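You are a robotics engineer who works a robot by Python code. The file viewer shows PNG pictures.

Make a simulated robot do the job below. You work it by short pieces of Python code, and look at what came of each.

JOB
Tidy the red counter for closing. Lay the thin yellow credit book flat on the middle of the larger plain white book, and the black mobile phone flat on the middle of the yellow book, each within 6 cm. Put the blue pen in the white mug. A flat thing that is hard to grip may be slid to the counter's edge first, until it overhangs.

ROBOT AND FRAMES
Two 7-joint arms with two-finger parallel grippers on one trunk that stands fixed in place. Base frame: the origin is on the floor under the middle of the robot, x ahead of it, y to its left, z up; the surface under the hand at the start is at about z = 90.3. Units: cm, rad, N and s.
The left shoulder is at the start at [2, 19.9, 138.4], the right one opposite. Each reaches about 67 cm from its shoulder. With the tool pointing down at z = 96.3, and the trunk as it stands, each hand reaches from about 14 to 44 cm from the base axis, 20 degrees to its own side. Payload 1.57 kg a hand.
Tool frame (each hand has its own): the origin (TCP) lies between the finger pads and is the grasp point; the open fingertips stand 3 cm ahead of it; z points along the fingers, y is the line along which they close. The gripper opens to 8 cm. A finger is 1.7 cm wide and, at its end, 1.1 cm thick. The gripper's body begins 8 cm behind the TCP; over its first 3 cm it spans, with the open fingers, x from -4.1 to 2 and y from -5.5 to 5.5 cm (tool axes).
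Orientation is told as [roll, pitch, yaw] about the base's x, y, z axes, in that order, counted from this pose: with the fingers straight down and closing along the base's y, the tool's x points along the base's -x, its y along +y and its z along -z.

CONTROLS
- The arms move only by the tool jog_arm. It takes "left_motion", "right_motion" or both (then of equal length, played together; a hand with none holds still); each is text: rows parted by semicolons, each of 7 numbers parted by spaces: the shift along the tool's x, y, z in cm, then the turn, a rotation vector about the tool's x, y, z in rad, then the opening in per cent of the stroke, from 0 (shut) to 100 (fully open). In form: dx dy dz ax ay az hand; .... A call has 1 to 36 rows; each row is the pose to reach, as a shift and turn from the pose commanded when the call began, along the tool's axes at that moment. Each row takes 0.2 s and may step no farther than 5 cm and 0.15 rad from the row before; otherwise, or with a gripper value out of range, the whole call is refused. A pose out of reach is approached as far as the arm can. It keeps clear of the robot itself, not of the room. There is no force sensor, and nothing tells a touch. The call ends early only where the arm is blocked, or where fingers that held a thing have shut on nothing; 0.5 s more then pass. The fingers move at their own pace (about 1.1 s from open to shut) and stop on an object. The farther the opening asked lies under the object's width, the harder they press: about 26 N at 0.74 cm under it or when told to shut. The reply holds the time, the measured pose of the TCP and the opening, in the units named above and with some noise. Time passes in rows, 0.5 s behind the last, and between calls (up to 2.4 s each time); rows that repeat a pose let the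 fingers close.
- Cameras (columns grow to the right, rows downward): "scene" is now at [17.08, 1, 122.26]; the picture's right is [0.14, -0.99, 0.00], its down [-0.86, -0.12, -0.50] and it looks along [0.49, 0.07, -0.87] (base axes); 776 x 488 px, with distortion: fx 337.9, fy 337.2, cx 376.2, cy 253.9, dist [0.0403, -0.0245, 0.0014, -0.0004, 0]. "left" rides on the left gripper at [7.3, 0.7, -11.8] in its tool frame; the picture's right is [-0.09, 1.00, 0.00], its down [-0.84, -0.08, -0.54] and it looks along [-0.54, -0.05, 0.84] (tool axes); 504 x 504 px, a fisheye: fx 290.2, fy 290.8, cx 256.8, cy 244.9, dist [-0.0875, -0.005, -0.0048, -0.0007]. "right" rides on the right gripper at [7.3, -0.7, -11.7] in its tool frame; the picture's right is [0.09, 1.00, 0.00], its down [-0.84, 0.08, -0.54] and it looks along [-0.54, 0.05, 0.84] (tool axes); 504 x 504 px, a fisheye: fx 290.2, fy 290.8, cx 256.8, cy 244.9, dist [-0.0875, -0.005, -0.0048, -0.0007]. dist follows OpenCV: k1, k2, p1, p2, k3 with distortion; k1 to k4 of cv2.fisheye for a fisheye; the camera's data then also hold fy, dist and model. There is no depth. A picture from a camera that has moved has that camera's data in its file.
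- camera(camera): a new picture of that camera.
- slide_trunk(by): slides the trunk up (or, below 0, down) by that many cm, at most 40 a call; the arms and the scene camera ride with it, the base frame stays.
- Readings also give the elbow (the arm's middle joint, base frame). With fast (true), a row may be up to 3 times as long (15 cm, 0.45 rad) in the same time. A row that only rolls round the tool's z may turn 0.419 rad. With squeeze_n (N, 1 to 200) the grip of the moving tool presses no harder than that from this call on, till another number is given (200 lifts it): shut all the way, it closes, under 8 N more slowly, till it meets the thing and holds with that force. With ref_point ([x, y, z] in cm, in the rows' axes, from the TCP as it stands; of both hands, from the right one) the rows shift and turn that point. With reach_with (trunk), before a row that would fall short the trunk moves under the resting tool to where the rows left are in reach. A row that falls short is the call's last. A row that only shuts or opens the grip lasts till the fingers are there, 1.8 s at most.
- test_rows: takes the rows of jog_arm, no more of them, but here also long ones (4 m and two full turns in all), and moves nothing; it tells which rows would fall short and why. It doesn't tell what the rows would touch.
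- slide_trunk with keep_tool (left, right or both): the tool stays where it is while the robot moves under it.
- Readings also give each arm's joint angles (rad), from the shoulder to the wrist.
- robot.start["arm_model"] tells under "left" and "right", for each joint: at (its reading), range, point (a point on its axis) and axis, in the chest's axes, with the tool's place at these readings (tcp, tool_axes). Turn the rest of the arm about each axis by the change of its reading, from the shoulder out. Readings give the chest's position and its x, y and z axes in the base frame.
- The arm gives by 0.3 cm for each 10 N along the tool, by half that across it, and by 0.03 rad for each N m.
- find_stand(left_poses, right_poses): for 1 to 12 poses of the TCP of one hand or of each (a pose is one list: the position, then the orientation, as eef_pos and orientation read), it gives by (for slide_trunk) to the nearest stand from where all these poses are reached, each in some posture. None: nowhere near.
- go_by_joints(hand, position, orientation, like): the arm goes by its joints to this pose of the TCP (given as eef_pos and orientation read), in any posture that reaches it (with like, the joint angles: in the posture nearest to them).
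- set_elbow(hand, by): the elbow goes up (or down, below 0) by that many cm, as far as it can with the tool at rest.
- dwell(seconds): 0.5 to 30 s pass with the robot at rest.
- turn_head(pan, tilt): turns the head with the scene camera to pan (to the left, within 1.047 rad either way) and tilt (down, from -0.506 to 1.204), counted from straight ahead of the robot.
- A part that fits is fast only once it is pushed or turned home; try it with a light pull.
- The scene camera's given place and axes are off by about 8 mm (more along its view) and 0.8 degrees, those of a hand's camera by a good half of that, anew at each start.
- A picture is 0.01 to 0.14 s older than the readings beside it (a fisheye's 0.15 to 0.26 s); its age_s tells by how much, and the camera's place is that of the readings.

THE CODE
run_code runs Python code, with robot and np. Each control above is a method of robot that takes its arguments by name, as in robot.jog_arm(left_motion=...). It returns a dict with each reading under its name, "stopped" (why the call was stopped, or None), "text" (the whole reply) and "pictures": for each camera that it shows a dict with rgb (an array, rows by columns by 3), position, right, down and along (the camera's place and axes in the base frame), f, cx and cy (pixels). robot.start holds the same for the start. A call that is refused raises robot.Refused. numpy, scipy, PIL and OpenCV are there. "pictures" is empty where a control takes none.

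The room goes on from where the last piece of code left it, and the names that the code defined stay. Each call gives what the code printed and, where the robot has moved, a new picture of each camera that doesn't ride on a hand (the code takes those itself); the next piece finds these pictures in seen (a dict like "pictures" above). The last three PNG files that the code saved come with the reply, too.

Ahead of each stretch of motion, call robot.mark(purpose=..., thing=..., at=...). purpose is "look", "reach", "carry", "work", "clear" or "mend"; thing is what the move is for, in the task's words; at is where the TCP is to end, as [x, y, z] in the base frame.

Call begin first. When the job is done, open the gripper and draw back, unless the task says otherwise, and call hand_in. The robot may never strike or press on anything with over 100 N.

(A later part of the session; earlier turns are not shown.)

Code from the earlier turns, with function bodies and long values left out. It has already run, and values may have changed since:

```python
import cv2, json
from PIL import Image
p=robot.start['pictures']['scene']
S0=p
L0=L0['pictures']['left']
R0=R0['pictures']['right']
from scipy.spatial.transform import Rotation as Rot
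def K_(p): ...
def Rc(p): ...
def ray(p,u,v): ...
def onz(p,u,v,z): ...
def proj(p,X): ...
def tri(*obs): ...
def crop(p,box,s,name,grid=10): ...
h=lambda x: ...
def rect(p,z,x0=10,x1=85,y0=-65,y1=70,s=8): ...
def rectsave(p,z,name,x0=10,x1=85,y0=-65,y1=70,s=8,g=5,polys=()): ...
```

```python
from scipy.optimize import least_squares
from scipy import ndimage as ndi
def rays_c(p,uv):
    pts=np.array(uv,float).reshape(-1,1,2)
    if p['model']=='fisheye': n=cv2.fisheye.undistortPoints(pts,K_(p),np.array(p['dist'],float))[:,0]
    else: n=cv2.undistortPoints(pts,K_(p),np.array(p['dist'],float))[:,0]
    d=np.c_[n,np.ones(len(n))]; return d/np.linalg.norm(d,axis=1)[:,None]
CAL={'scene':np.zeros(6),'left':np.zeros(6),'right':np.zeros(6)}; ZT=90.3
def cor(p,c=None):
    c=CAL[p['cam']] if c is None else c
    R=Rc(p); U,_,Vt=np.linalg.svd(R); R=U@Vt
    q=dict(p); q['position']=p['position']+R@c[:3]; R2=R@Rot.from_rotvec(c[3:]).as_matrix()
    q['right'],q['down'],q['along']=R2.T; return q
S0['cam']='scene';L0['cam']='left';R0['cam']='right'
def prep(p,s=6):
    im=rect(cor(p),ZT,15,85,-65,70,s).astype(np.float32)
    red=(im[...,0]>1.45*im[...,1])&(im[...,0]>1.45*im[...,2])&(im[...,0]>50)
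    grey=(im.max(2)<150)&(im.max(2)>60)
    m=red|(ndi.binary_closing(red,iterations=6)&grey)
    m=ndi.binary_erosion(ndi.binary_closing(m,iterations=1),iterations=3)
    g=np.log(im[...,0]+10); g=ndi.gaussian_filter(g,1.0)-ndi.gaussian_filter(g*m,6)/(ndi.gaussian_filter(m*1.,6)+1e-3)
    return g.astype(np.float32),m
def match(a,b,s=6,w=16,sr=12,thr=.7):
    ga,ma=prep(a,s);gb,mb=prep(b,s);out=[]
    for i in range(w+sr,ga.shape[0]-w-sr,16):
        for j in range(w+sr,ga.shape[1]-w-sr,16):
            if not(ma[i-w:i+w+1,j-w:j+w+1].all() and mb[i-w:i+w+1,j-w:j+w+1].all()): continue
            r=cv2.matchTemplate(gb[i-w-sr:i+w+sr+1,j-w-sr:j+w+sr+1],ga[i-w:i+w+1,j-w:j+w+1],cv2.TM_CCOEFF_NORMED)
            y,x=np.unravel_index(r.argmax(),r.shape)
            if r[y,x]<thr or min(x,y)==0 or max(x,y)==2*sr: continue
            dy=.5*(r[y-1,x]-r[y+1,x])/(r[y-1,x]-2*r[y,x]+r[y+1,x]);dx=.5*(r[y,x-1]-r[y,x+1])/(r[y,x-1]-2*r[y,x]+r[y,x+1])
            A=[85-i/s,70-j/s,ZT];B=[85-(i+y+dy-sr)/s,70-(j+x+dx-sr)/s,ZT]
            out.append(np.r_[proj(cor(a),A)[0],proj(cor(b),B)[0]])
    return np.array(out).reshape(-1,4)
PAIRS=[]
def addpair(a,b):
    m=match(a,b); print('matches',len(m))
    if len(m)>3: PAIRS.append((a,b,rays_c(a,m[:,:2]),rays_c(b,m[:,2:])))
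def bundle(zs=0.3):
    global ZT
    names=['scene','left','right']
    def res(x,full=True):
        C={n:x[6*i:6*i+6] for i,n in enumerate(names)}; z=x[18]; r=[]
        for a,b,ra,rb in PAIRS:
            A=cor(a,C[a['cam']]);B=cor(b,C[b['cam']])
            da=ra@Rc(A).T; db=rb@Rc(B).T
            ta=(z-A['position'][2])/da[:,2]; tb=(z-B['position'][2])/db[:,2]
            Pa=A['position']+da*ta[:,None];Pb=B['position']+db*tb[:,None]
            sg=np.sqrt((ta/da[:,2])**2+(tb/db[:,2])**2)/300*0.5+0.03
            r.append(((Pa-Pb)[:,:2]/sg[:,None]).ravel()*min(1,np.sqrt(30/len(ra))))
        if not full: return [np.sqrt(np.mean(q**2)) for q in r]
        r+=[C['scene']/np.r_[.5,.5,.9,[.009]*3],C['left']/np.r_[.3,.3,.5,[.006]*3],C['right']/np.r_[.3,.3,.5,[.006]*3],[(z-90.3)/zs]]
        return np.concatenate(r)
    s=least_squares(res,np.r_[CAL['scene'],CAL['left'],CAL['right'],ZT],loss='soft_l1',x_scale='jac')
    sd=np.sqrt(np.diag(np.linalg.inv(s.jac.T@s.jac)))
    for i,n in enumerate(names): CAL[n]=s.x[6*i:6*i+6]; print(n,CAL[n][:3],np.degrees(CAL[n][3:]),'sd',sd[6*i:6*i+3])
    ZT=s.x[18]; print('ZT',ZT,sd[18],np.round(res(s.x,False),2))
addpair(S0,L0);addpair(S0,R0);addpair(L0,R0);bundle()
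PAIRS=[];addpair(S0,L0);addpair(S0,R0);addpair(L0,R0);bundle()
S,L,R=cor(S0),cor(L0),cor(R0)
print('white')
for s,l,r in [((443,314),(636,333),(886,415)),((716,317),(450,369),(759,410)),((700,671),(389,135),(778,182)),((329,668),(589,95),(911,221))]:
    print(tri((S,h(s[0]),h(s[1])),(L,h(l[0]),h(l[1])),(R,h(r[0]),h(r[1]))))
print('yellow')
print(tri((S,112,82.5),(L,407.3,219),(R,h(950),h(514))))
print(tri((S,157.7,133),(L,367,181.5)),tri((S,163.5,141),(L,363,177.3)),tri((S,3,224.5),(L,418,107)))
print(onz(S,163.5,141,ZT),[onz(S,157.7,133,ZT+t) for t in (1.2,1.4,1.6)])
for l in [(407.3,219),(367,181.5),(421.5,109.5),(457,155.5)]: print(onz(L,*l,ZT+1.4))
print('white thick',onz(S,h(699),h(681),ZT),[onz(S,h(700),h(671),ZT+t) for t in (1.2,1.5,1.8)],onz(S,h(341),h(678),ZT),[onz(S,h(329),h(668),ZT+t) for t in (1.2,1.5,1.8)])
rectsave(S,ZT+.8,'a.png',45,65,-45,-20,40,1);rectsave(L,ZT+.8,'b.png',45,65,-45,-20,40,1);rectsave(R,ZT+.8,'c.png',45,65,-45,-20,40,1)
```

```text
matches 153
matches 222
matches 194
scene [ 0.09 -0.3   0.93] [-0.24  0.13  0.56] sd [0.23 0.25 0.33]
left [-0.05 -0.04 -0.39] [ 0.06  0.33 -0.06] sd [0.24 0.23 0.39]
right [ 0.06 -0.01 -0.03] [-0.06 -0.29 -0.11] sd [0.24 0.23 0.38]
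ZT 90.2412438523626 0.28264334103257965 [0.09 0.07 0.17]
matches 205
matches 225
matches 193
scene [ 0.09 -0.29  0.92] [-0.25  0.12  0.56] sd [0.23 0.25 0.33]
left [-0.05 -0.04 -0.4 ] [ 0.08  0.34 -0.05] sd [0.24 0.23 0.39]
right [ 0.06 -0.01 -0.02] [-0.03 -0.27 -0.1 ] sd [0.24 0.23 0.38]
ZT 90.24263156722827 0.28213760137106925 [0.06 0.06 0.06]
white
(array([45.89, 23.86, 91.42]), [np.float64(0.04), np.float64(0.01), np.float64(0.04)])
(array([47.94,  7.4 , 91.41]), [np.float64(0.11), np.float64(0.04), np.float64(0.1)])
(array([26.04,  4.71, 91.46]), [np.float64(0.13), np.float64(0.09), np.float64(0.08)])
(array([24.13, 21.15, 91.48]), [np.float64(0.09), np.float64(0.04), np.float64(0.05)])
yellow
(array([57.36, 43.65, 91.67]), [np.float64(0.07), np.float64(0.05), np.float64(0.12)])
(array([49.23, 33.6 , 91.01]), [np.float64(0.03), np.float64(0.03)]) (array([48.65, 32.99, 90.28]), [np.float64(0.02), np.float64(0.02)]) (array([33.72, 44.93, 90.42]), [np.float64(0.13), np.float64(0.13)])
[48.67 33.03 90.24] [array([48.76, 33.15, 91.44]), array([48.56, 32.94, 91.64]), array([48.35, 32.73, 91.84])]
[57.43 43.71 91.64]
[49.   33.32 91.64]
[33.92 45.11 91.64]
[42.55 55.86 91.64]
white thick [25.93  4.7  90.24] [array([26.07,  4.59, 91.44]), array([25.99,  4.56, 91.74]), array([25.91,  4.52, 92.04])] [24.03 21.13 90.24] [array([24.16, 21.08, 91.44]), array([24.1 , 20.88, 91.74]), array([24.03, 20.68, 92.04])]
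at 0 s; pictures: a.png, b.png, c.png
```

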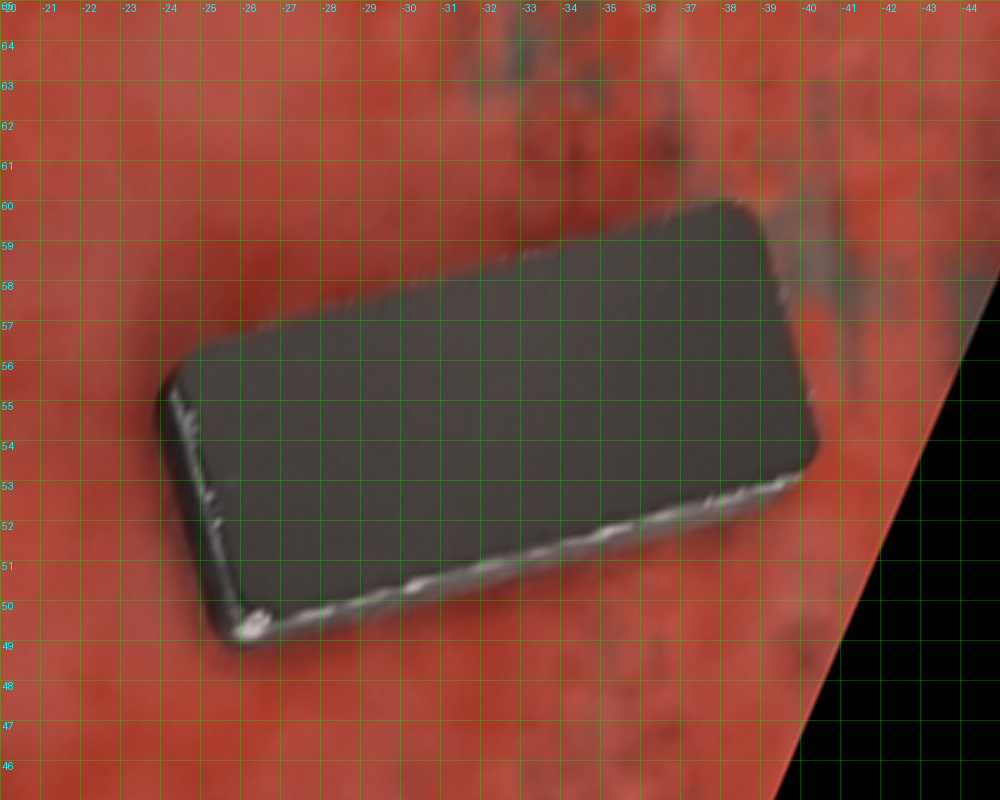

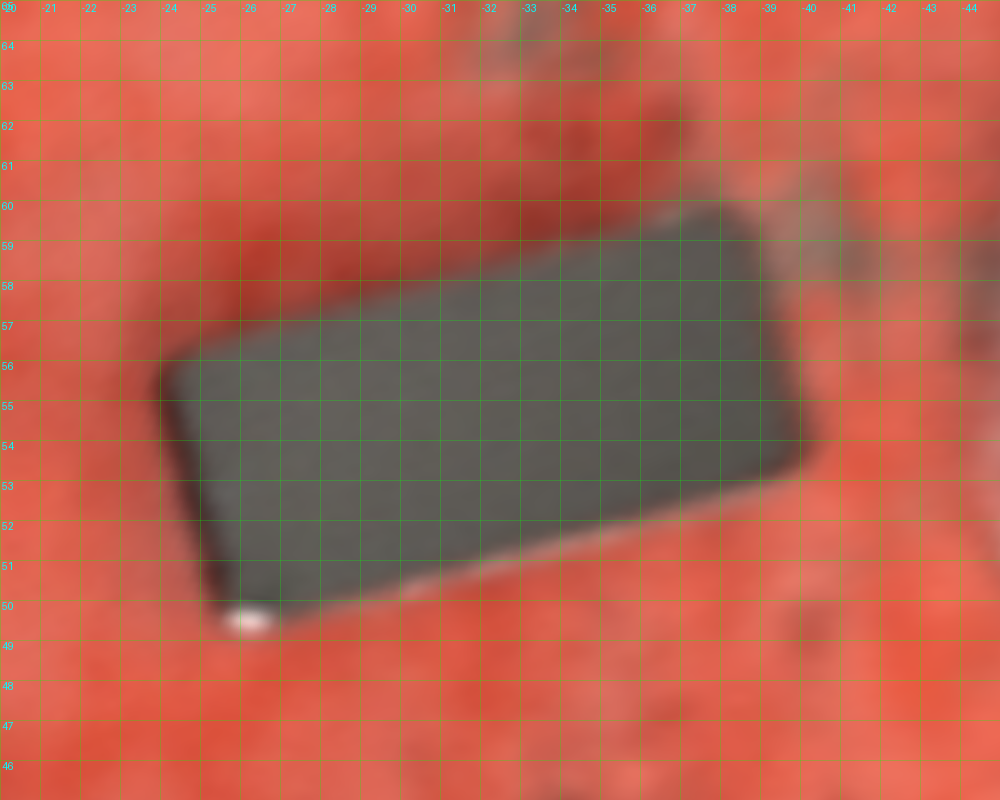

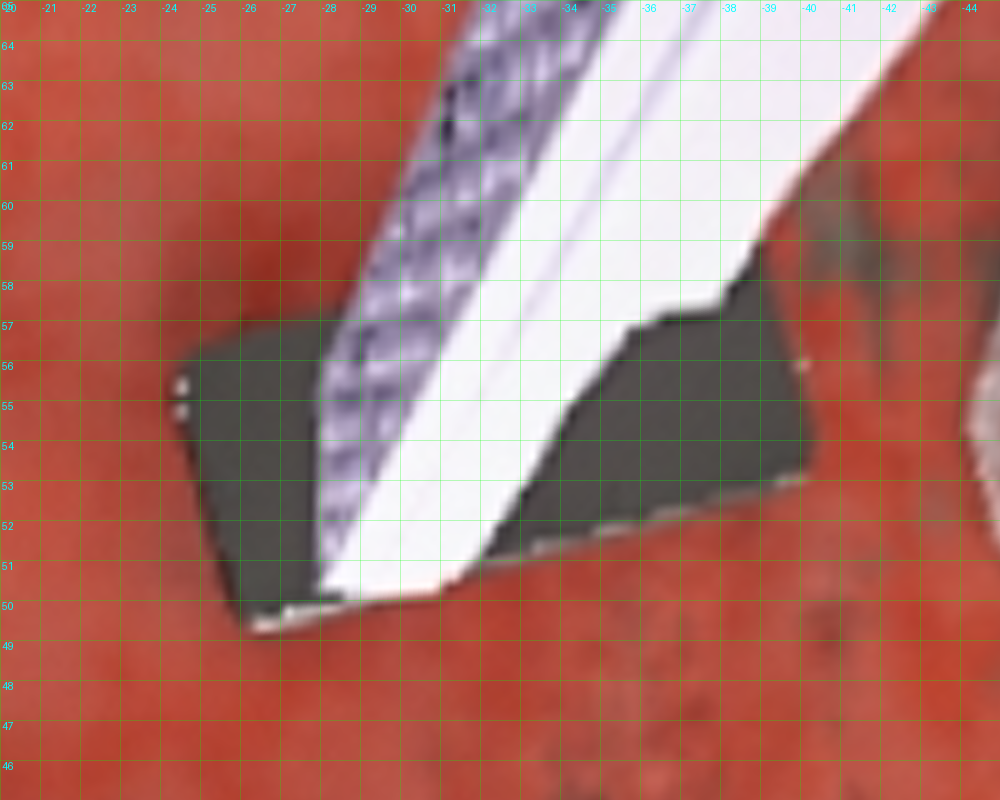

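```python
AM=robot.start['arm_model']; ST=robot.start
R0T=np.diag([-1.,1,-1])
def Rof(o): return Rot.from_euler('xyz',o).as_matrix()@R0T
def ori(R): return [float(a) for a in Rot.from_matrix(R@R0T.T).as_euler('xyz')]
def rv(a):
    t=np.linalg.norm(a)
    if t<1e-12: return np.eye(3)
    k=a/t;Kx=np.array([[0,-k[2],k[1]],[k[2],0,-k[0]],[-k[1],k[0],0]]);return np.eye(3)+np.sin(t)*Kx+(1-np.cos(t))*Kx@Kx
def fk(hd,q,cz):
    m=AM[hd];R=np.eye(3);t=np.zeros(3);P=[];A=[]
    for i in range(7):
        a=np.array(m['axis'][i]);a=a/np.linalg.norm(a);p=np.array(m['point'][i])
        P.append(R@p+t);A.append(R@a)
        Ri=rv(a*(q[i]-m['at'][i]));t=t+R@(p-Ri@p);R=R@Ri
    off=np.array([0,0,cz])
    return R@np.array(m['tcp'])+t+off,R@np.array(m['tool_axes']).T,np.array(P)+off,np.array(A)
def ik(hd,p,R,cz,q0,n=80):
    rg=np.array(AM[hd]['range']);q=np.array(q0,float);mid=rg.mean(1);hw=(rg[:,1]-rg[:,0])/2
    for it in range(n):
        x,Rx,P,A=fk(hd,q,cz);e=np.r_[(p-x)/20,Rot.from_matrix(R@Rx.T).as_rotvec()]
        J=np.r_[np.cross(A,x-P).T/20,A.T];Jp=J.T@np.linalg.inv(J@J.T+1e-3*np.eye(6))
        dq=Jp@e+((np.eye(7)-Jp@J)@(-0.3*((q-mid)/hw)**5) if it<n-15 else 0)
        dq*=min(1,.4/(np.abs(dq).max()+1e-9));q=np.clip(q+dq,rg[:,0],rg[:,1])
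    return q,np.linalg.norm(e),np.min(hw-np.abs(q-mid)),P
def ikall(hd,p,R,cz,N=10):
    rg=np.array(AM[hd]['range']);rs=np.random.RandomState(0);out=[]
    for k in range(N):
        q,e,m,P=ik(hd,np.array(p,float),R,cz,AM[hd]['at'] if k==0 else rs.uniform(rg[:,0],rg[:,1]))
        if e<.004 and not any(np.abs(q-o[0]).max()<.6 for o in out): out.append((q,m,P))
    return out
def Rz(d): return Rot.from_euler('z',d,degrees=True).as_matrix()
def Ry(d): return Rot.from_euler('y',d,degrees=True).as_matrix()
def tool(head,lean,roll=0): return Rz(head)@Ry(-lean)@R0T@Rz(roll)
import warnings; warnings.filterwarnings('ignore')
for nm,p in [('place',[22.5,18,92.1]),('pick',[17,44,90.9])]:
  for hdg in (7,-15,-30,-45):
    for roll in (90,-90):
        Rr=tool(hdg,90,roll)
        r=robot.find_stand(left_poses=[p+ori(Rr)])
        print(nm,hdg,roll,'x',Rr[:,0],r['text'])
        for q,m,P in ikall('left',p,Rr,120,6): print('    ',q,round(m,2),P[3],P[5])
```

```text
place 7 90 x [-0.12  0.99 -0.  ] by: -10.0
     [-0.41  0.75 -1.09  2.06 -1.71 -1.38  0.35] 0.46 [ -4.45  34.42 101.93] [ 1.66 15.43 92.11]
     [-0.97  0.02 -0.21  2.06  0.49  0.57 -2.15] 0.18 [-16.32  19.92 104.4 ] [ 1.66 15.45 92.1 ]
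place 7 -90 x [ 0.12 -0.99 -0.  ] by: -10.0
     [-0.46  0.72 -1.03  2.06  1.41  1.33  0.35] 0.46 [ -5.42  34.05 102.01] [ 1.66 15.45 92.09]
     [-0.58  0.66 -0.87  2.06 -1.81 -1.22 -2.76] 0.24 [ -7.65  32.92 102.21] [ 1.66 15.43 92.1 ]
place -15 90 x [ 0.26  0.97 -0.  ] by: -10.0
     [-0.21  1.09 -1.31  2.06 -1.78 -1.25  0.64] 0.45 [ -0.09  39.93 106.83] [ 2.21 23.43 92.11]
     [-0.96  0.01  0.15  2.07 -0.62  0.6  -0.9 ] 0.19 [-16.18  20.47 104.24] [ 2.22 23.44 92.11]
     [-0.95 -0.1   0.22  2.07  2.34 -0.68  2.38] 0.21 [-15.84  18.15 103.94] [ 2.22 23.43 92.09]
     [-0.78  0.84 -0.55  2.07  1.04  0.84 -2.32] 0.37 [ -8.41  36.78 106.37] [ 2.22 23.44 92.1 ]
place -15 -90 x [-0.26 -0.97 -0.  ] by: -10.0
     [-0.27  1.08 -1.24  2.06  1.34  1.22  0.65] 0.45 [ -0.76  39.84 106.82] [ 2.22 23.44 92.09]
     [-0.92 -0.21  0.3   2.07  2.19 -0.77 -0.64] 0.19 [-15.16  15.74 103.64] [ 2.22 23.43 92.09]
     [-0.38  1.06 -1.1   2.06 -1.84 -1.15 -2.47] 0.45 [ -2.05  39.58 106.77] [ 2.21 23.43 92.1 ]
place -30 90 x [ 0.5   0.87 -0.  ] by: -10.0
     [-0.06  1.24 -1.41  2.   -1.96 -1.12  0.93] 0.51 [  1.86  41.7  109.82] [ 4.31 28.49 92.1 ]
     [-0.85  0.04  0.34  2.   -0.96  0.89 -0.48] 0.3 [-14.25  21.78 102.34] [ 4.31 28.5  92.11]
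     [-0.88  0.14  0.27  2.    2.3  -0.81  2.58] 0.28 [-14.52  23.83 102.95] [ 4.31 28.5  92.09]
     [-0.38  1.2  -1.02  2.    1.08  1.01 -2.15] 0.51 [ -0.7   41.39 109.52] [ 4.32 28.51 92.1 ]
place -30 -90 x [-0.5  -0.87 -0.  ] by: -10.0
     [-0.15  1.24 -1.3   2.    1.16  1.09  0.94] 0.51 [  1.19  41.65 109.76] [ 4.32 28.51 92.1 ]
     [-0.79 -0.1   0.45  2.    2.03 -1.03 -0.37] 0.3 [-13.27  18.61 101.44] [ 4.31 28.5  92.09]
place -45 90 x [ 0.71  0.71 -0.  ] by: -20.0
     [ 0.16  1.32 -1.52  1.89 -2.23 -1.04  1.28] 0.63 [  3.44  42.44 111.71] [ 7.64 32.84 92.1 ]
     [-0.7   0.16  0.42  1.89 -1.05  1.16 -0.31] 0.45 [-11.27  24.73 100.51] [ 7.65 32.85 92.11]
     [-0.78  0.37  0.26  1.89  2.33 -0.97  2.67] 0.33 [-11.66  29.17 102.49] [ 7.65 32.85 92.09]
     [-0.23  1.29 -1.06  1.89  0.79  0.96 -1.78] 0.63 [  1.22  42.27 111.19] [ 7.66 32.86 92.11]
place -45 -90 x [-0.71 -0.71 -0.  ] by: -20.0
     [-0.09  1.31 -1.24  1.89  0.84  0.99  1.33] 0.63 [  2.12  42.38 111.42] [ 7.66 32.86 92.1 ]
     [-0.64  0.04  0.52  1.89  1.98 -1.28 -0.24] 0.44 [-10.41  22.22  99.51] [ 7.65 32.85 92.09]
pick 7 90 x [-0.12  0.99 -0.  ] by: -20.0
     [-0.46  1.35 -1.25  1.54 -1.54 -1.73  1.41] 0.28 [ -0.63  42.72 112.86] [-3.84 41.43 90.9 ]
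     [-0.52 -0.05  1.18  1.54 -0.98  1.16 -0.28] 0.36 [-9.02 21.24 98.64] [-3.84 41.44 90.91]
     [-0.62  0.01  1.05  1.54  2.32 -1.06  2.78] 0.22 [-10.9   22.35  99.83] [-3.84 41.44 90.89]
     [-0.52  1.35 -1.18  1.54  1.59  1.71 -1.73] 0.3 [ -0.92  42.7  112.91] [-3.84 41.45 90.91]
pick 7 -90 x [ 0.12 -0.99 -0.  ] by: -20.0
     [-0.49  1.35 -1.21  1.54  1.59  1.72  1.41] 0.29 [ -0.78  42.71 112.89] [-3.84 41.45 90.9 ]
     [-0.34 -0.1   1.4   1.54  1.93 -1.33 -0.18] 0.31 [-5.52 20.17 97.14] [-3.84 41.44 90.89]
pick -15 90 x [ 0.26  0.97 -0.  ] by: -30.0
     [-0.4   1.31 -1.26  1.12 -1.89 -1.73  1.74] 0.27 [ -0.61  42.37 111.81] [-3.29 49.43 90.89]
     [-0.58  0.36  1.    1.12 -0.8   1.48 -0.39] 0.53 [ -8.63  30.44 101.15] [-3.28 49.43 90.91]
     [-0.54  0.34  1.06  1.12  2.28 -1.51  2.78] 0.23 [ -8.14  30.08 100.69] [-3.28 49.44 90.89]
     [-0.54  1.3  -1.06  1.12  1.19  1.7  -1.39] 0.31 [ -1.37  42.29 111.88] [-3.28 49.44 90.91]
pick -15 -90 x [-0.26 -0.97 -0.  ] by: -30.0
     [ 2.31  2.56 -2.57  1.12 -0.21  1.31  2.45] 0.0 [-10.64  34.3  105.44] [-3.28 49.44 90.91]
     [-0.48  1.3  -1.14  1.12  1.22  1.71  1.75] 0.3 [ -1.05  42.33 111.86] [-3.28 49.44 90.91]
     [-0.4   0.28  1.26  1.12  2.04 -1.64 -0.28] 0.37 [-6.   28.99 99.21] [-3.28 49.44 90.89]
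pick -30 90 x [ 0.5   0.87 -0.  ] by: -40.0
     [-0.22  1.17 -1.34  0.64 -2.11 -1.87  2.03] 0.13 [  0.08  40.92 108.46] [-1.19 54.5  90.89]
     [-0.52  0.75  0.54  0.64 -0.47  1.74 -0.63] 0.27 [ -4.33  37.2  104.51] [-1.19 54.5  90.91]
     [ 2.72  2.48 -2.3   0.64 -0.82  1.81 -0.53] 0.09 [ -3.71  36.12 103.17] [-1.19 54.5  90.91]
     [-0.39  0.64  0.94  0.64  2.22 -1.84  2.64] 0.17 [ -3.37  35.85 102.8 ] [-1.19 54.5  90.89]
     [-0.55  1.05 -0.44  0.64  0.47  1.74 -0.96] 0.27 [ -2.64  40.11 107.79] [-1.18 54.5  90.91]
pick -30 -90 x [-0.5  -0.87 -0.  ] by: -40.0
     [ 2.78  2.52 -2.14  0.64  2.14 -1.86 -0.49] 0.05 [ -3.11  35.67 102.56] [-1.19 54.5  90.89]
     [ 2.69  2.46 -2.37  0.64 -0.73  1.79  2.59] 0.11 [ -3.91  36.37 103.49] [-1.19 54.5  90.91]
     [-0.41  1.13 -0.89  0.64  0.77  1.8   2.09] 0.21 [ -1.24  40.69 108.33] [-1.18 54.5  90.91]
pick -45 90 x [ 0.71  0.71 -0.  ] by: -50.0
pick -45 -90 x [-0.71 -0.71 -0.  ] by: -50.0
at 0 s; pictures: scene
```

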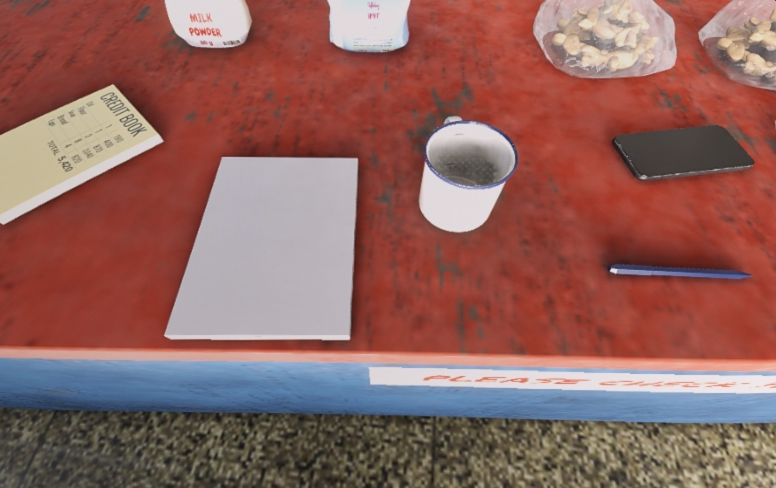

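```python
for y in (16,14,12,10,7,3):
    print(y,[robot.find_stand(left_poses=[[21,y,92.1]+ori(tool(7,90,roll))])['text'] for roll in (90,-90)])
for x in (14,11,8,5,2,-2,-6):
    print('down at x',x,robot.find_stand(left_poses=[[x,0,80]+ori(tool(-90,90,90))])['text'])
for nm,tip,hdg,lean,roll in [('hook',[54,37.6,90.6],-39,35,0),('hook',[54,37.6,90.6],0,35,0),('hook',[54,37.6,90.6],15,30,54),('top',[45.6,44.4,91.6],-39,30,0),('top',[45.6,44.4,91.6],0,25,0),('top',[45.6,44.4,91.6],20,25,0),('topend',[28,38,91.6],46,25,0),('topend',[28,38,91.6],66,25,0)]:
    Rr=tool(hdg,lean,roll);p=np.array(tip)-3*Rr[:,2]
    print(nm,hdg,lean,robot.find_stand(left_poses=[list(map(float,p))+ori(Rr)])['text'])
    q,e,m,P=ik('left',p,Rr,118,AM['left']['at']);print('   ',q,round(e,3),round(m,2),P[3],P[5])
```

```text
16 ['by: -10.0', 'by: -10.0']
14 ['by: -10.0', 'by: -10.0']
12 ['by: -20.0', 'by: -20.0']
10 ['by: -20.0', 'by: -20.0']
7 ['by: -20.0', 'by: -20.0']
3 ['by: -20.0', 'by: -20.0']
down at x 14 by: -30.0
down at x 11 by: -30.0
down at x 8 by: -30.0
down at x 5 by: -30.0
down at x 2 by: -30.0
down at x -2 by: -30.0
down at x -6 by: -30.0
hook -39 35 by: None
    [ 1.32  0.59 -0.74  0.15  1.43 -1.28 -1.32] 0.215 0.12 [ 20.15  34.56 112.12] [ 40.5   43.43 110.76]
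hook 0 35 by: -30.0
    [ 1.1   0.86 -1.01  1.01  1.17 -0.95  0.08] 0.0 0.97 [ 18.05  36.53 111.33] [ 40.24  37.61 110.26]
hook 15 30 by: -30.0
    [ 1.22  0.76 -1.14  0.93  1.05 -1.08 -0.51] 0.0 0.89 [ 20.2   34.62 112.43] [ 42.42  34.5  111.39]
top -39 30 by: None
    [ 1.11  0.89 -0.5   0.54  1.3  -1.47 -1.24] 0.069 0.5 [ 20.09  35.64 116.01] [ 35.79  51.04 112.7 ]
top 0 25 by: -20.0
    [ 1.11  1.13 -1.04  1.12  1.38 -1.15 -0.06] 0.0 0.86 [ 13.57  40.55 113.69] [ 35.46  44.41 113.35]
top 20 25 by: -20.0
    [ 1.15  1.12 -1.14  1.26  1.19 -1.17  0.48] 0.0 0.83 [ 13.85  40.44 113.96] [ 36.07  40.94 113.36]
topend 46 25 by: 0.0
    [ 0.8   1.62 -1.05  2.37  0.97 -1.39  1.66] 0.0 0.15 [  3.71  43.9  118.14] [ 20.96  30.71 113.35]
topend 66 25 by: 0.0
    [ 1.1   1.44 -1.29  2.28  1.   -1.65  2.  ] 0.0 0.23 [  7.3   43.29 116.11] [ 23.88  28.74 113.35]
at 0 s; pictures: scene
```

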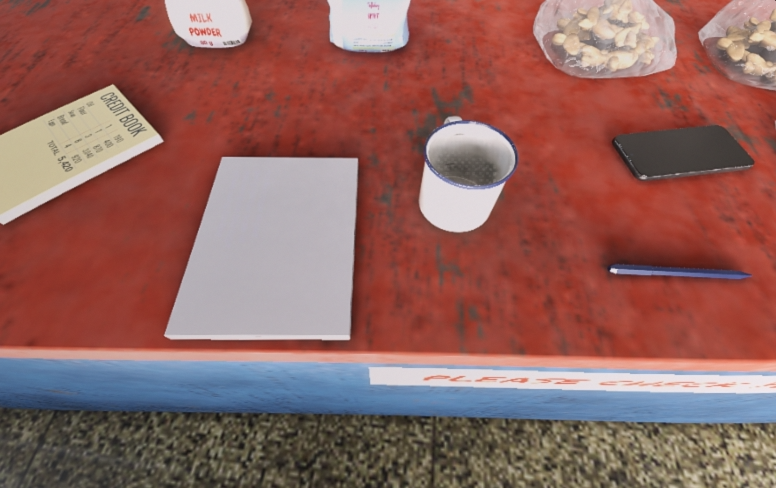

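```python
from scipy.spatial.transform import Slerp
CMD={hd:[np.array(ST[hd+'_eef_pos']),Rof(ST[hd+'_orientation']),100.] for hd in ('left','right')}
def rows_(hd,poses):
    p0,R0_,_=CMD[hd];out=[]
    for p,R,g in poses:
        d=R0_.T@(np.array(p)-p0);a=Rot.from_matrix(R0_.T@R).as_rotvec()
        out.append(' '.join('%.4f'%v for v in np.r_[d,a,g]))
    return '; '.join(out)
for roll in (90,-90):
    ps=[([38,40,115],tool(20,25),100),([25,40,115],tool(20,25),100),([15,40,111],tool(7,90,roll),60),([21,25,113],tool(7,90,roll),20)]+[([21,y,112],tool(7,90,roll),20) for y in (20,17,14,11,8,5,0)]
    print(robot.test_rows(left_motion=rows_('left',ps))['text'])
```

```text
left hand would fall short: row 3, 4, 5, 6, 7, 8, 9, 10, 11 (row 3: joint 4 at its end (1 is at the shoulder); short by 9.0 cm and 1.658 rad; another posture of the arm reaches the last pose; with reach_with the robot looks for a place from which the rows are in reach)
left hand would fall short: row 3, 4, 5, 6, 7, 8, 9, 10, 11 (row 3: joint 2, 5 at its end (1 is at the shoulder); short by 4.3 cm and 0.698 rad; another posture of the arm reaches the last pose; with reach_with the robot looks for a place from which the rows are in reach)
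at 0 s; pictures: scene
```

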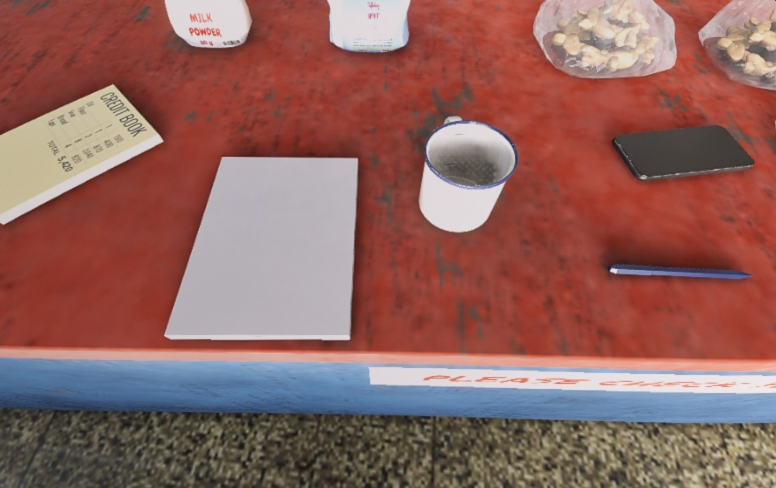

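```python
qa=ik('left',np.array([30,40,115.]),tool(30,25),138.4,AM['left']['at'])[0];print(qa)
for roll,qs in ((90,[-0.46,1.35,-1.25,1.54,-1.54,-1.73,1.41]),(-90,[-0.49,1.35,-1.21,1.54,1.59,1.72,1.41]),(-90,[-0.46,1.35,-1.25,1.54,-1.54,-1.73,-1.7])):
    qb=ik('left',np.array([12,40,111.]),tool(7,90,roll),138.4,qs)[0];print(roll,qb)
    ps=[([38,40,115],tool(20,25),100)]
    for t in np.linspace(0,1,9):
        x,Rx,P,_=fk('left',qa+(qb-qa)*t,138.4);ps.append((x,Rx,100));print('  ',x,Rx[:,2],P[5])
    ps+=[([21,y,112],tool(7,90,roll),20) for y in (25,20,17,14,11,8,5,0)]
    print(robot.test_rows(left_motion=rows_('left',ps))['text'])
```

```text
[ 0.8   1.69 -1.05  2.18  1.08 -1.12  1.19]
90 [-0.62  1.34 -1.28  1.7  -1.63 -1.91  1.24]
   [ 30.  40. 115.] [ 0.37  0.21 -0.91] [ 22.32  35.57 134.04]
   [ 27.79  46.09 111.78] [ 0.28  0.48 -0.83] [ 21.82  36.03 129.22]
   [ 25.59  51.   110.33] [ 0.26  0.69 -0.67] [ 20.17  36.42 124.44]
   [ 23.85  54.13 110.13] [ 0.31  0.83 -0.47] [ 17.39  36.75 119.99]
   [ 22.61  55.08 110.45] [ 0.43  0.86 -0.27] [ 13.54  37.01 116.13]
   [ 21.46  53.77 110.7 ] [ 0.6   0.79 -0.11] [  8.77  37.21 113.11]
   [ 19.71  50.42 110.63] [ 0.78  0.62 -0.02] [  3.28  37.34 111.15]
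   [ 16.67  45.57 110.51] [0.92 0.39 0.  ] [ -2.68  37.42 110.41]
   [ 12.  40. 111.] [ 0.99  0.12 -0.  ] [ -8.84  37.43 111.  ]
every row is in reach
-90 [-0.64  1.34 -1.26  1.7   1.51  1.9   1.24]
   [ 30.  40. 115.] [ 0.37  0.21 -0.91] [ 22.32  35.57 134.04]
   [ 30.83  34.7  110.3 ] [ 0.43 -0.06 -0.9 ] [ 21.83  36.02 129.22]
   [ 30.63  30.35 107.27] [ 0.5  -0.29 -0.82] [ 20.19  36.42 124.45]
   [ 29.84  27.73 105.66] [ 0.59 -0.43 -0.68] [ 17.41  36.75 120.  ]
   [ 28.5   27.25 105.05] [ 0.71 -0.46 -0.53] [ 13.57  37.01 116.13]
   [ 26.33  28.85 105.12] [ 0.83 -0.4  -0.38] [  8.81  37.21 113.11]
   [ 22.94  32.05 105.9 ] [ 0.93 -0.25 -0.25] [  3.31  37.35 111.14]
   [ 18.12  36.07 107.72] [ 0.99 -0.06 -0.13] [ -2.67  37.43 110.4 ]
   [ 12.  40. 111.] [ 0.99  0.12 -0.  ] [ -8.84  37.45 111.  ]
every row is in reach
-90 [-0.62  1.34 -1.28  1.7  -1.63 -1.91 -1.9 ]
   [ 30.  40. 115.] [ 0.37  0.21 -0.91] [ 22.32  35.57 134.04]
   [ 27.79  46.09 111.78] [ 0.28  0.48 -0.83] [ 21.82  36.02 129.22]
   [ 25.59  50.99 110.33] [ 0.26  0.69 -0.67] [ 20.17  36.42 124.44]
   [ 23.86  54.12 110.13] [ 0.31  0.83 -0.47] [ 17.39  36.75 119.99]
   [ 22.62  55.08 110.45] [ 0.43  0.86 -0.27] [ 13.55  37.01 116.12]
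   [ 21.47  53.77 110.7 ] [ 0.6   0.79 -0.11] [  8.78  37.21 113.11]
   [ 19.71  50.42 110.63] [ 0.78  0.62 -0.02] [  3.29  37.34 111.14]
   [ 16.67  45.57 110.51] [0.92 0.39 0.  ] [ -2.68  37.42 110.41]
   [ 12.  40. 111.] [ 0.99  0.12 -0.  ] [ -8.84  37.43 111.  ]
left hand would fall short: row 8, 9, 10, 11, 12, 13, 14, 15, 16, 17, 18 (row 8: joint 2, 5 at its end (1 is at the shoulder); short by 0.7 cm and 0.942 rad; another posture of the arm reaches the last pose; with reach_with the robot looks for a place from which the rows are in reach)
at 0 s; pictures: scene
```

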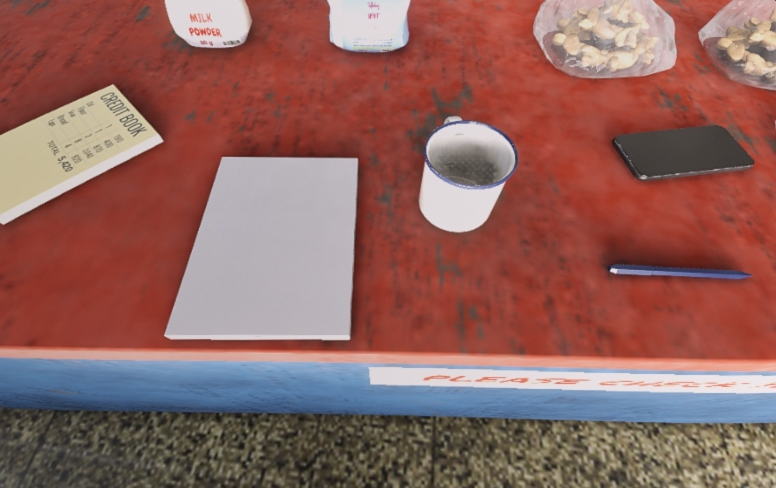

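```python
roll=90;qb=ik('left',np.array([12,40,111.]),tool(7,90,roll),138.4,[-0.46,1.35,-1.25,1.54,-1.54,-1.73,1.41])[0]
base=[([38,40,115],tool(20,25),100)]+[fk('left',qa+(qb-qa)*t,138.4)[:2]+(100,) for t in np.linspace(0,1,9)]
for nm,ex in [('up into head',[([21,25,112],tool(7,90,90),20),([21,1,112],tool(0,90,90),20)]+[([21,1,z],tool(0,90,90),20) for z in (114,116,118,120,122,124)]),
              ('back',[([21,25,112],tool(7,90,90),20),([21,1,112],tool(0,90,90),20)]+[([x,1,112],tool(0,90,90),20) for x in (18,15,12,9,6,3,0)]),
              ('back12',[([21,25,112],tool(7,90,90),20),([21,12,112],tool(7,90,90),20)]+[([x,12,112],tool(7,90,90),20) for x in (18,15,12,9,6,3,0)])]:
    print(nm,len(base),robot.test_rows(left_motion=rows_('left',base+ex))['text'])
```

```text
up into head 10 left hand would fall short: row 14, 15, 16, 17, 18 (row 14: the arm would meet the robot's body; short by 2.1 cm and 0.0 rad; the last pose is in reach with the trunk moved by 15.0 cm; with reach_with the robot looks for a place from which the rows are in reach)
back 10 every row is in reach
back12 10 every row is in reach
at 0 s; pictures: scene
```

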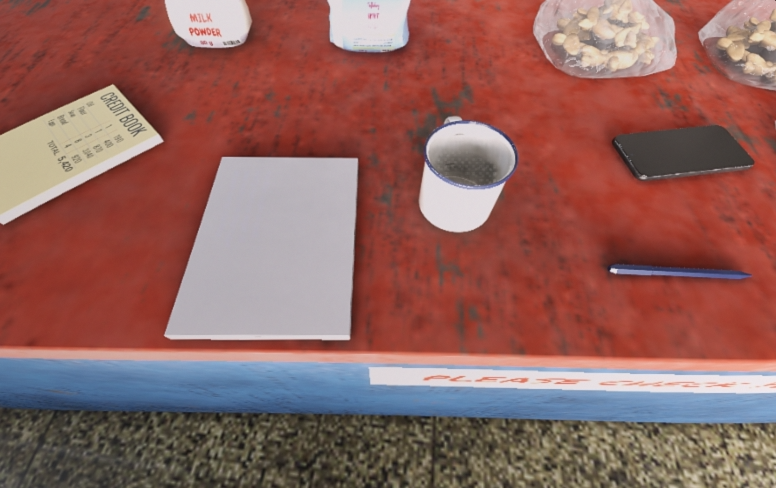

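```python
from scipy.interpolate import PchipInterpolator
from scipy.spatial.transform import RotationSpline
def sync(hd):
    CMD[hd][0]=np.array(ST[hd+'_eef_pos']);CMD[hd][1]=Rof(ST[hd+'_orientation'])
def path(hd,wps,v=4.,w=.13,start=None,nmin=2):
    W=[tuple(CMD[hd]) if start is None else start]+list(wps)
    P=np.array([a[0] for a in W],float);Rs=Rot.from_matrix(np.array([a[1] for a in W]));G=np.array([a[2] for a in W],float)
    d=np.maximum(np.maximum(np.linalg.norm(np.diff(P,axis=0),axis=1)/v,(Rs[:-1].inv()*Rs[1:]).magnitude()/w),.05);s=np.r_[0,np.cumsum(d)]
    fp=PchipInterpolator(s,P);Q=Rs.as_quat()
    for i in range(1,len(Q)):
        if Q[i]@Q[i-1]<0: Q[i]*=-1
    fq=PchipInterpolator(s,Q);fr=lambda t:Rot.from_quat(fq(t))
    ss=np.linspace(0,s[-1],600);pp=fp(ss);rr=fr(ss)
    c=np.r_[0,np.cumsum(np.maximum(np.linalg.norm(np.diff(pp,axis=0),axis=1)/v,(rr[:-1].inv()*rr[1:]).magnitude()/w)+1e-9)]
    n=max(nmin,int(np.ceil(c[-1]+1.7)));k=np.arange(n);sp=np.minimum(1,np.minimum(k+1,n-k)*.39);t=np.interp(np.cumsum(sp)/sp.sum()*c[-1],c,ss)
    return [(fp(a),fr(a).as_matrix(),float(np.clip(np.interp(a,s,G),0,100))) for a in t]
def show(hd):
    p=np.array(ST[hd+'_eef_pos']);R=Rof(ST[hd+'_orientation'])
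    print(hd,'t',ST['time_s'],'pos',p,'err',p-CMD[hd][0],'rot err deg',np.degrees(Rot.from_matrix(R@CMD[hd][1].T).as_rotvec()),'w',ST[hd+'_width'],'q',ST[hd+'_joint angles'],'elbow',ST[hd+'_elbow'],'chest',ST['chest position'][2],'stopped',ST['stopped'])
def test(hd,ps):
    t=robot.test_rows(**{hd+'_motion':rows_(hd,ps)})['text'];print(len(ps),'rows:',t);return t.startswith('every')
def go(hd,ps,check=True,**kw):
    global ST
    assert len(ps)<=36,len(ps)
    if check: assert test(hd,ps)
    ST=robot.jog_arm(**{hd+'_motion':rows_(hd,ps)},**kw)
    CMD[hd]=[np.array(ps[-1][0],float),ps[-1][1],ps[-1][2]];show(hd)
    if ST['stopped']: print(ST['text']); raise RuntimeError('stopped')
def pic(cam,n=4):
    ps=[robot.camera(camera=cam)['pictures'][cam] for _ in range(n)]
    p=dict(ps[-1]);p['cam']=cam
    for k in ('position','right','down','along'): p[k]=np.mean([q[k] for q in ps],0)
    p['rgb']=np.mean([q['rgb'] for q in ps],0).round().astype(np.uint8)
    p['sd']=np.std([q['position'] for q in ps],0);return p
def save(p,name,s=2): Image.fromarray(p['rgb']).resize((p['rgb'].shape[1]*s,p['rgb'].shape[0]*s),Image.LANCZOS).save(name)
def mark(purpose,thing,at): robot.mark(purpose=purpose,thing=thing,at=[round(float(a),1) for a in at])
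TIP=np.array([.85,0,3.])
YC=np.array([45.56,44.37]);YH=-38.9
Ra=tool(10,20);pa=np.r_[YC,ZT+1.3]-Ra@TIP
mark('reach','yellow credit book',pa)
ST=robot.slide_trunk(by=-20);print(ST['text']);sync('left');sync('right')
L1=pic('left');R1=pic('right');S1=pic('scene');print(L1['sd'],S1['sd'])
go('left',path('left',[(pa+[-1,-5,6],tool(9,18),80),(pa+[0,0,2.5],Ra,75)]))
L2=pic('left');save(L2,'a.png');save(R1,'b.png')
```

```text
time_s: 3.1
left_eef_pos: [38.18, 13.6, 107.13]
left_orientation: [0.001, 0.0, 0.0]
left_width: 7.99
left_joint angles: [1.539, 0.463, -1.108, 1.443, 1.478, -2.011, 0.953]
left_elbow: [24.68, 28.31, 118.96]
right_eef_pos: [36.71, -16.36, 106.23]
right_orientation: [0.001, 0.003, 0.002]
right_width: 8.0
right_joint angles: [1.517, 0.609, -1.131, 1.593, -1.609, 1.979, -2.175]
right_elbow: [23.19, -31.88, 118.75]
trunk travel left (down, up): [-55.9, 68.1]
chest position: [-0.03, 0.02, 118.44]
chest axes: [[1.0, 0.0, 0.0], [0.0, 1.0, 0.0], [0.0, 0.0, 1.0]]
head pan, tilt: [0.14, 1.051]
[0. 0. 0.] [0. 0. 0.]
11 rows: every row is in reach
left t 5.8 pos [45.24 44.17 96.82] err [-0.1  -0.16 -0.33] rot err deg [-0.28  0.01 -0.13] w 6.06 q [1.316, 1.019, -1.194, 0.981, 1.34, -1.281, 0.106] elbow [16.38, 39.01, 115.94] chest 118.72 stopped None
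at 6 s; pictures: scene, a.png, b.png
```

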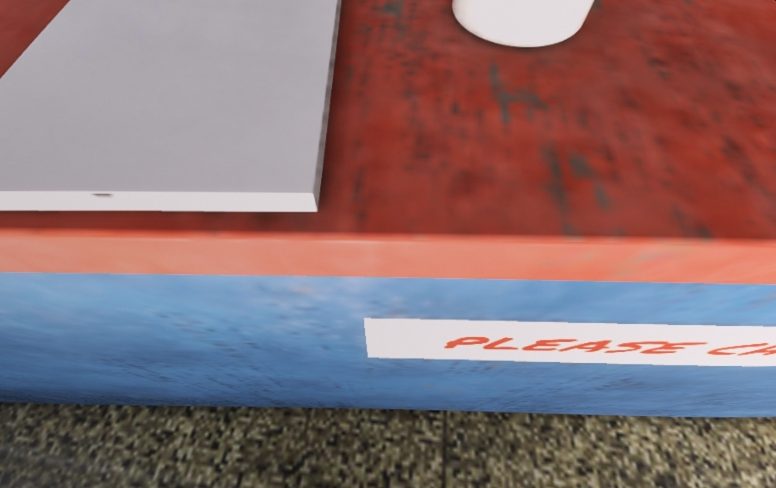

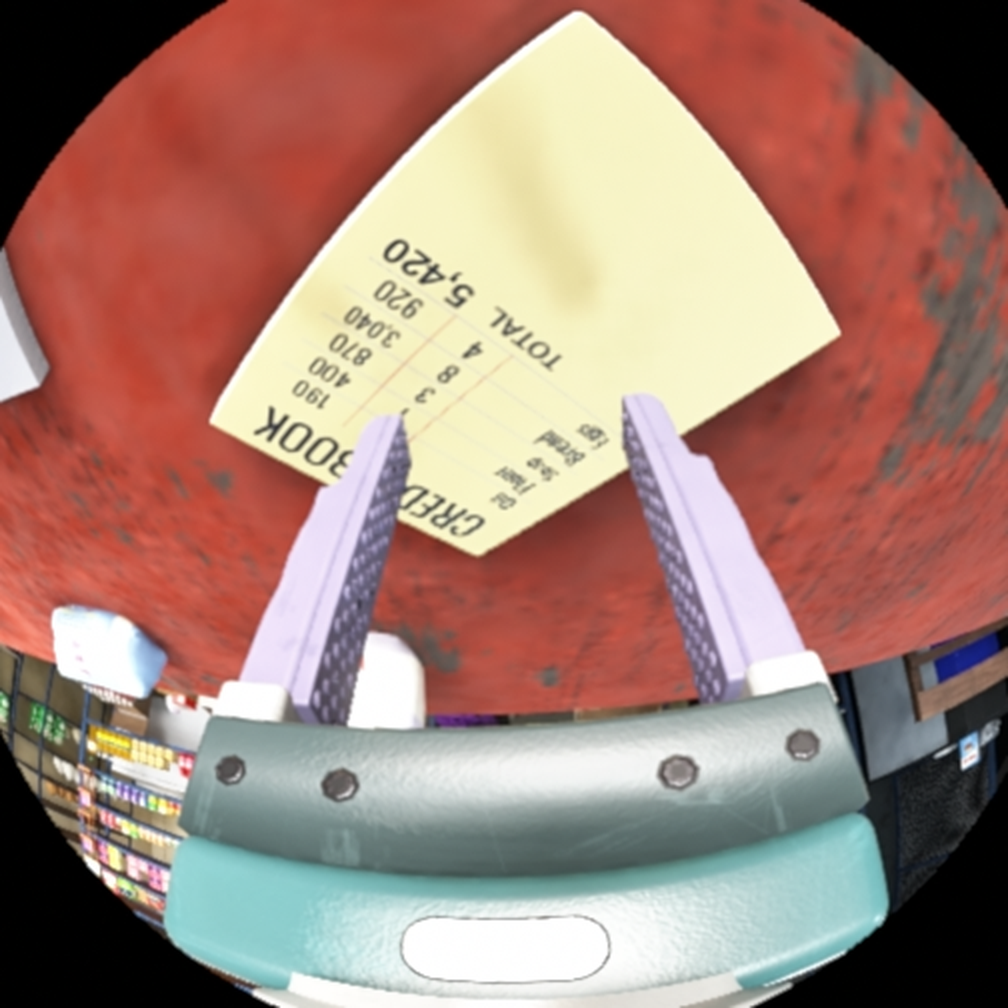

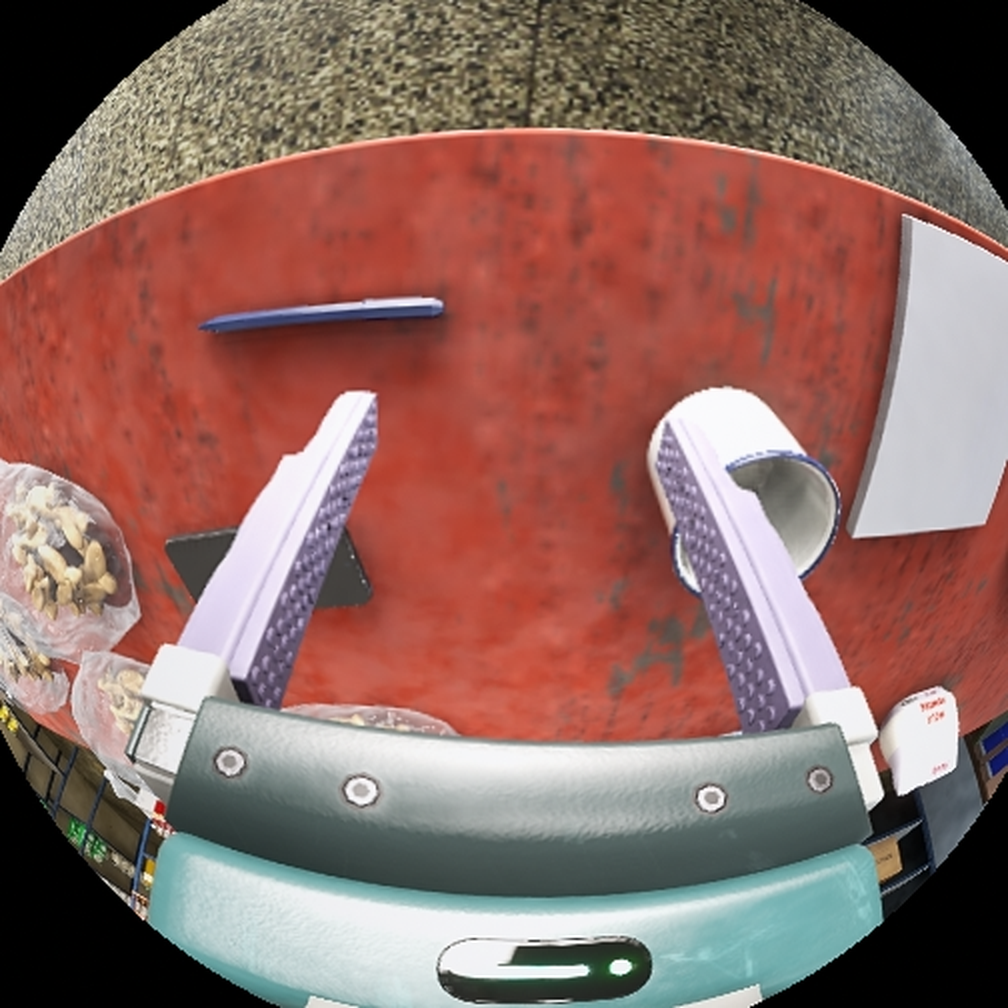

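```python
def camtool(p,st,hd):
    R=Rof(st[hd+'_orientation']);return R.T@(p['position']-np.array(st[hd+'_eef_pos'])),R.T@Rc(p)
CT={'left':camtool(L0,robot.start,'left'),'right':camtool(R0,robot.start,'right')}
print(CT['left'][0],camtool(L2,ST,'left')[0])
def tcp_of(p):
    t,Rk=CT[p['cam']];R=Rc(p)@Rk.T;return p['position']-R@t,R
print(tcp_of(L2)[0]);L2=pic('left');print(tcp_of(L2)[0],CMD['left'][0],np.degrees(Rot.from_matrix(tcp_of(L2)[1]@Ra.T).as_rotvec()))
for a,b in [(L1,L0),(L1,S0),(R1,R0),(R1,S0),(L1,R1),(S1,S0),(S1,R1),(L2,L1),(L2,S0),(L2,L0)]: addpair(a,b)
bundle()
S,L,Lb=cor(S0),cor(L0),cor(L2)
print(tri((S,112,82.5),(L,407.3,219),(Lb,h(480),h(556))))
print(tri((S,157.7,133),(Lb,h(210),h(423))))
print(tri((L,457,155.5),(Lb,h(841),h(335))))
for l in [(480,556),(210,423),(580,12),(841,335)]: print(onz(Lb,h(l[0]),h(l[1]),ZT+1.3))
Sb=cor(S1);print(onz(Sb,317,211,ZT),[onz(Sb,314.5,193,ZT+t) for t in (1,1.2,1.4)])
crop(L2,(165,185,225,260),12,'a.png',5);crop(L2,(300,185,360,260),12,'b.png',5)
x,Rx=tcp_of(L2)
print(proj(Lb,[x+Rx@[a,b,3] for b in (-3.03,-4.13,3.03,4.13) for a in (.85,-.85)]))
```

```text
[  7.42   0.81 -11.58] [  7.3    0.84 -11.7 ]
[45.31 44.22 96.98]
[45.31 44.22 96.98] [45.34 44.33 97.15] [-0.2   0.02 -0.15]
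matches 169
matches 166
matches 181
matches 123
matches 39
matches 19
matches 16
matches 40
matches 69
matches 53
scene [-0.1  -1.22  0.98] [-0.2   0.01  0.43] sd [0.22 0.21 0.16]
left [ 0.18  0.51 -0.36] [-0.15  0.54 -0.16] sd [0.22 0.21 0.14]
right [0.11 0.86 0.23] [-0.06  0.04 -0.19] sd [0.22 0.22 0.15]
ZT 90.77323681546866 0.2226748100690782 [0.11 0.13 0.14 0.21 0.13 0.23 0.16 0.28 0.29 0.3  0.39 0.26 0.45]
(array([58.22, 44.33, 91.9 ]), [np.float64(0.16), np.float64(0.14), np.float64(0.1)])
(array([49.37, 33.49, 91.91]), [np.float64(0.08), np.float64(0.08)])
(array([42.99, 55.71, 92.45]), [np.float64(0.06), np.float64(0.06)])
[57.8  44.39 92.07]
[49.08 33.65 92.07]
[34.62 45.31 92.07]
[43.21 55.98 92.07]
[26.73  4.94 90.77] [array([26.87,  4.91, 91.77]), array([26.71,  4.84, 91.97]), array([26.55,  4.77, 92.17])]
[[195.6  198.62]
 [200.57 224.11]
 [177.88 200.71]
 [183.47 225.73]
 [300.7  189.71]
 [301.21 216.09]
 [319.48 188.73]
 [319.2  214.94]]
at 6 s; pictures: a.png, b.png
```

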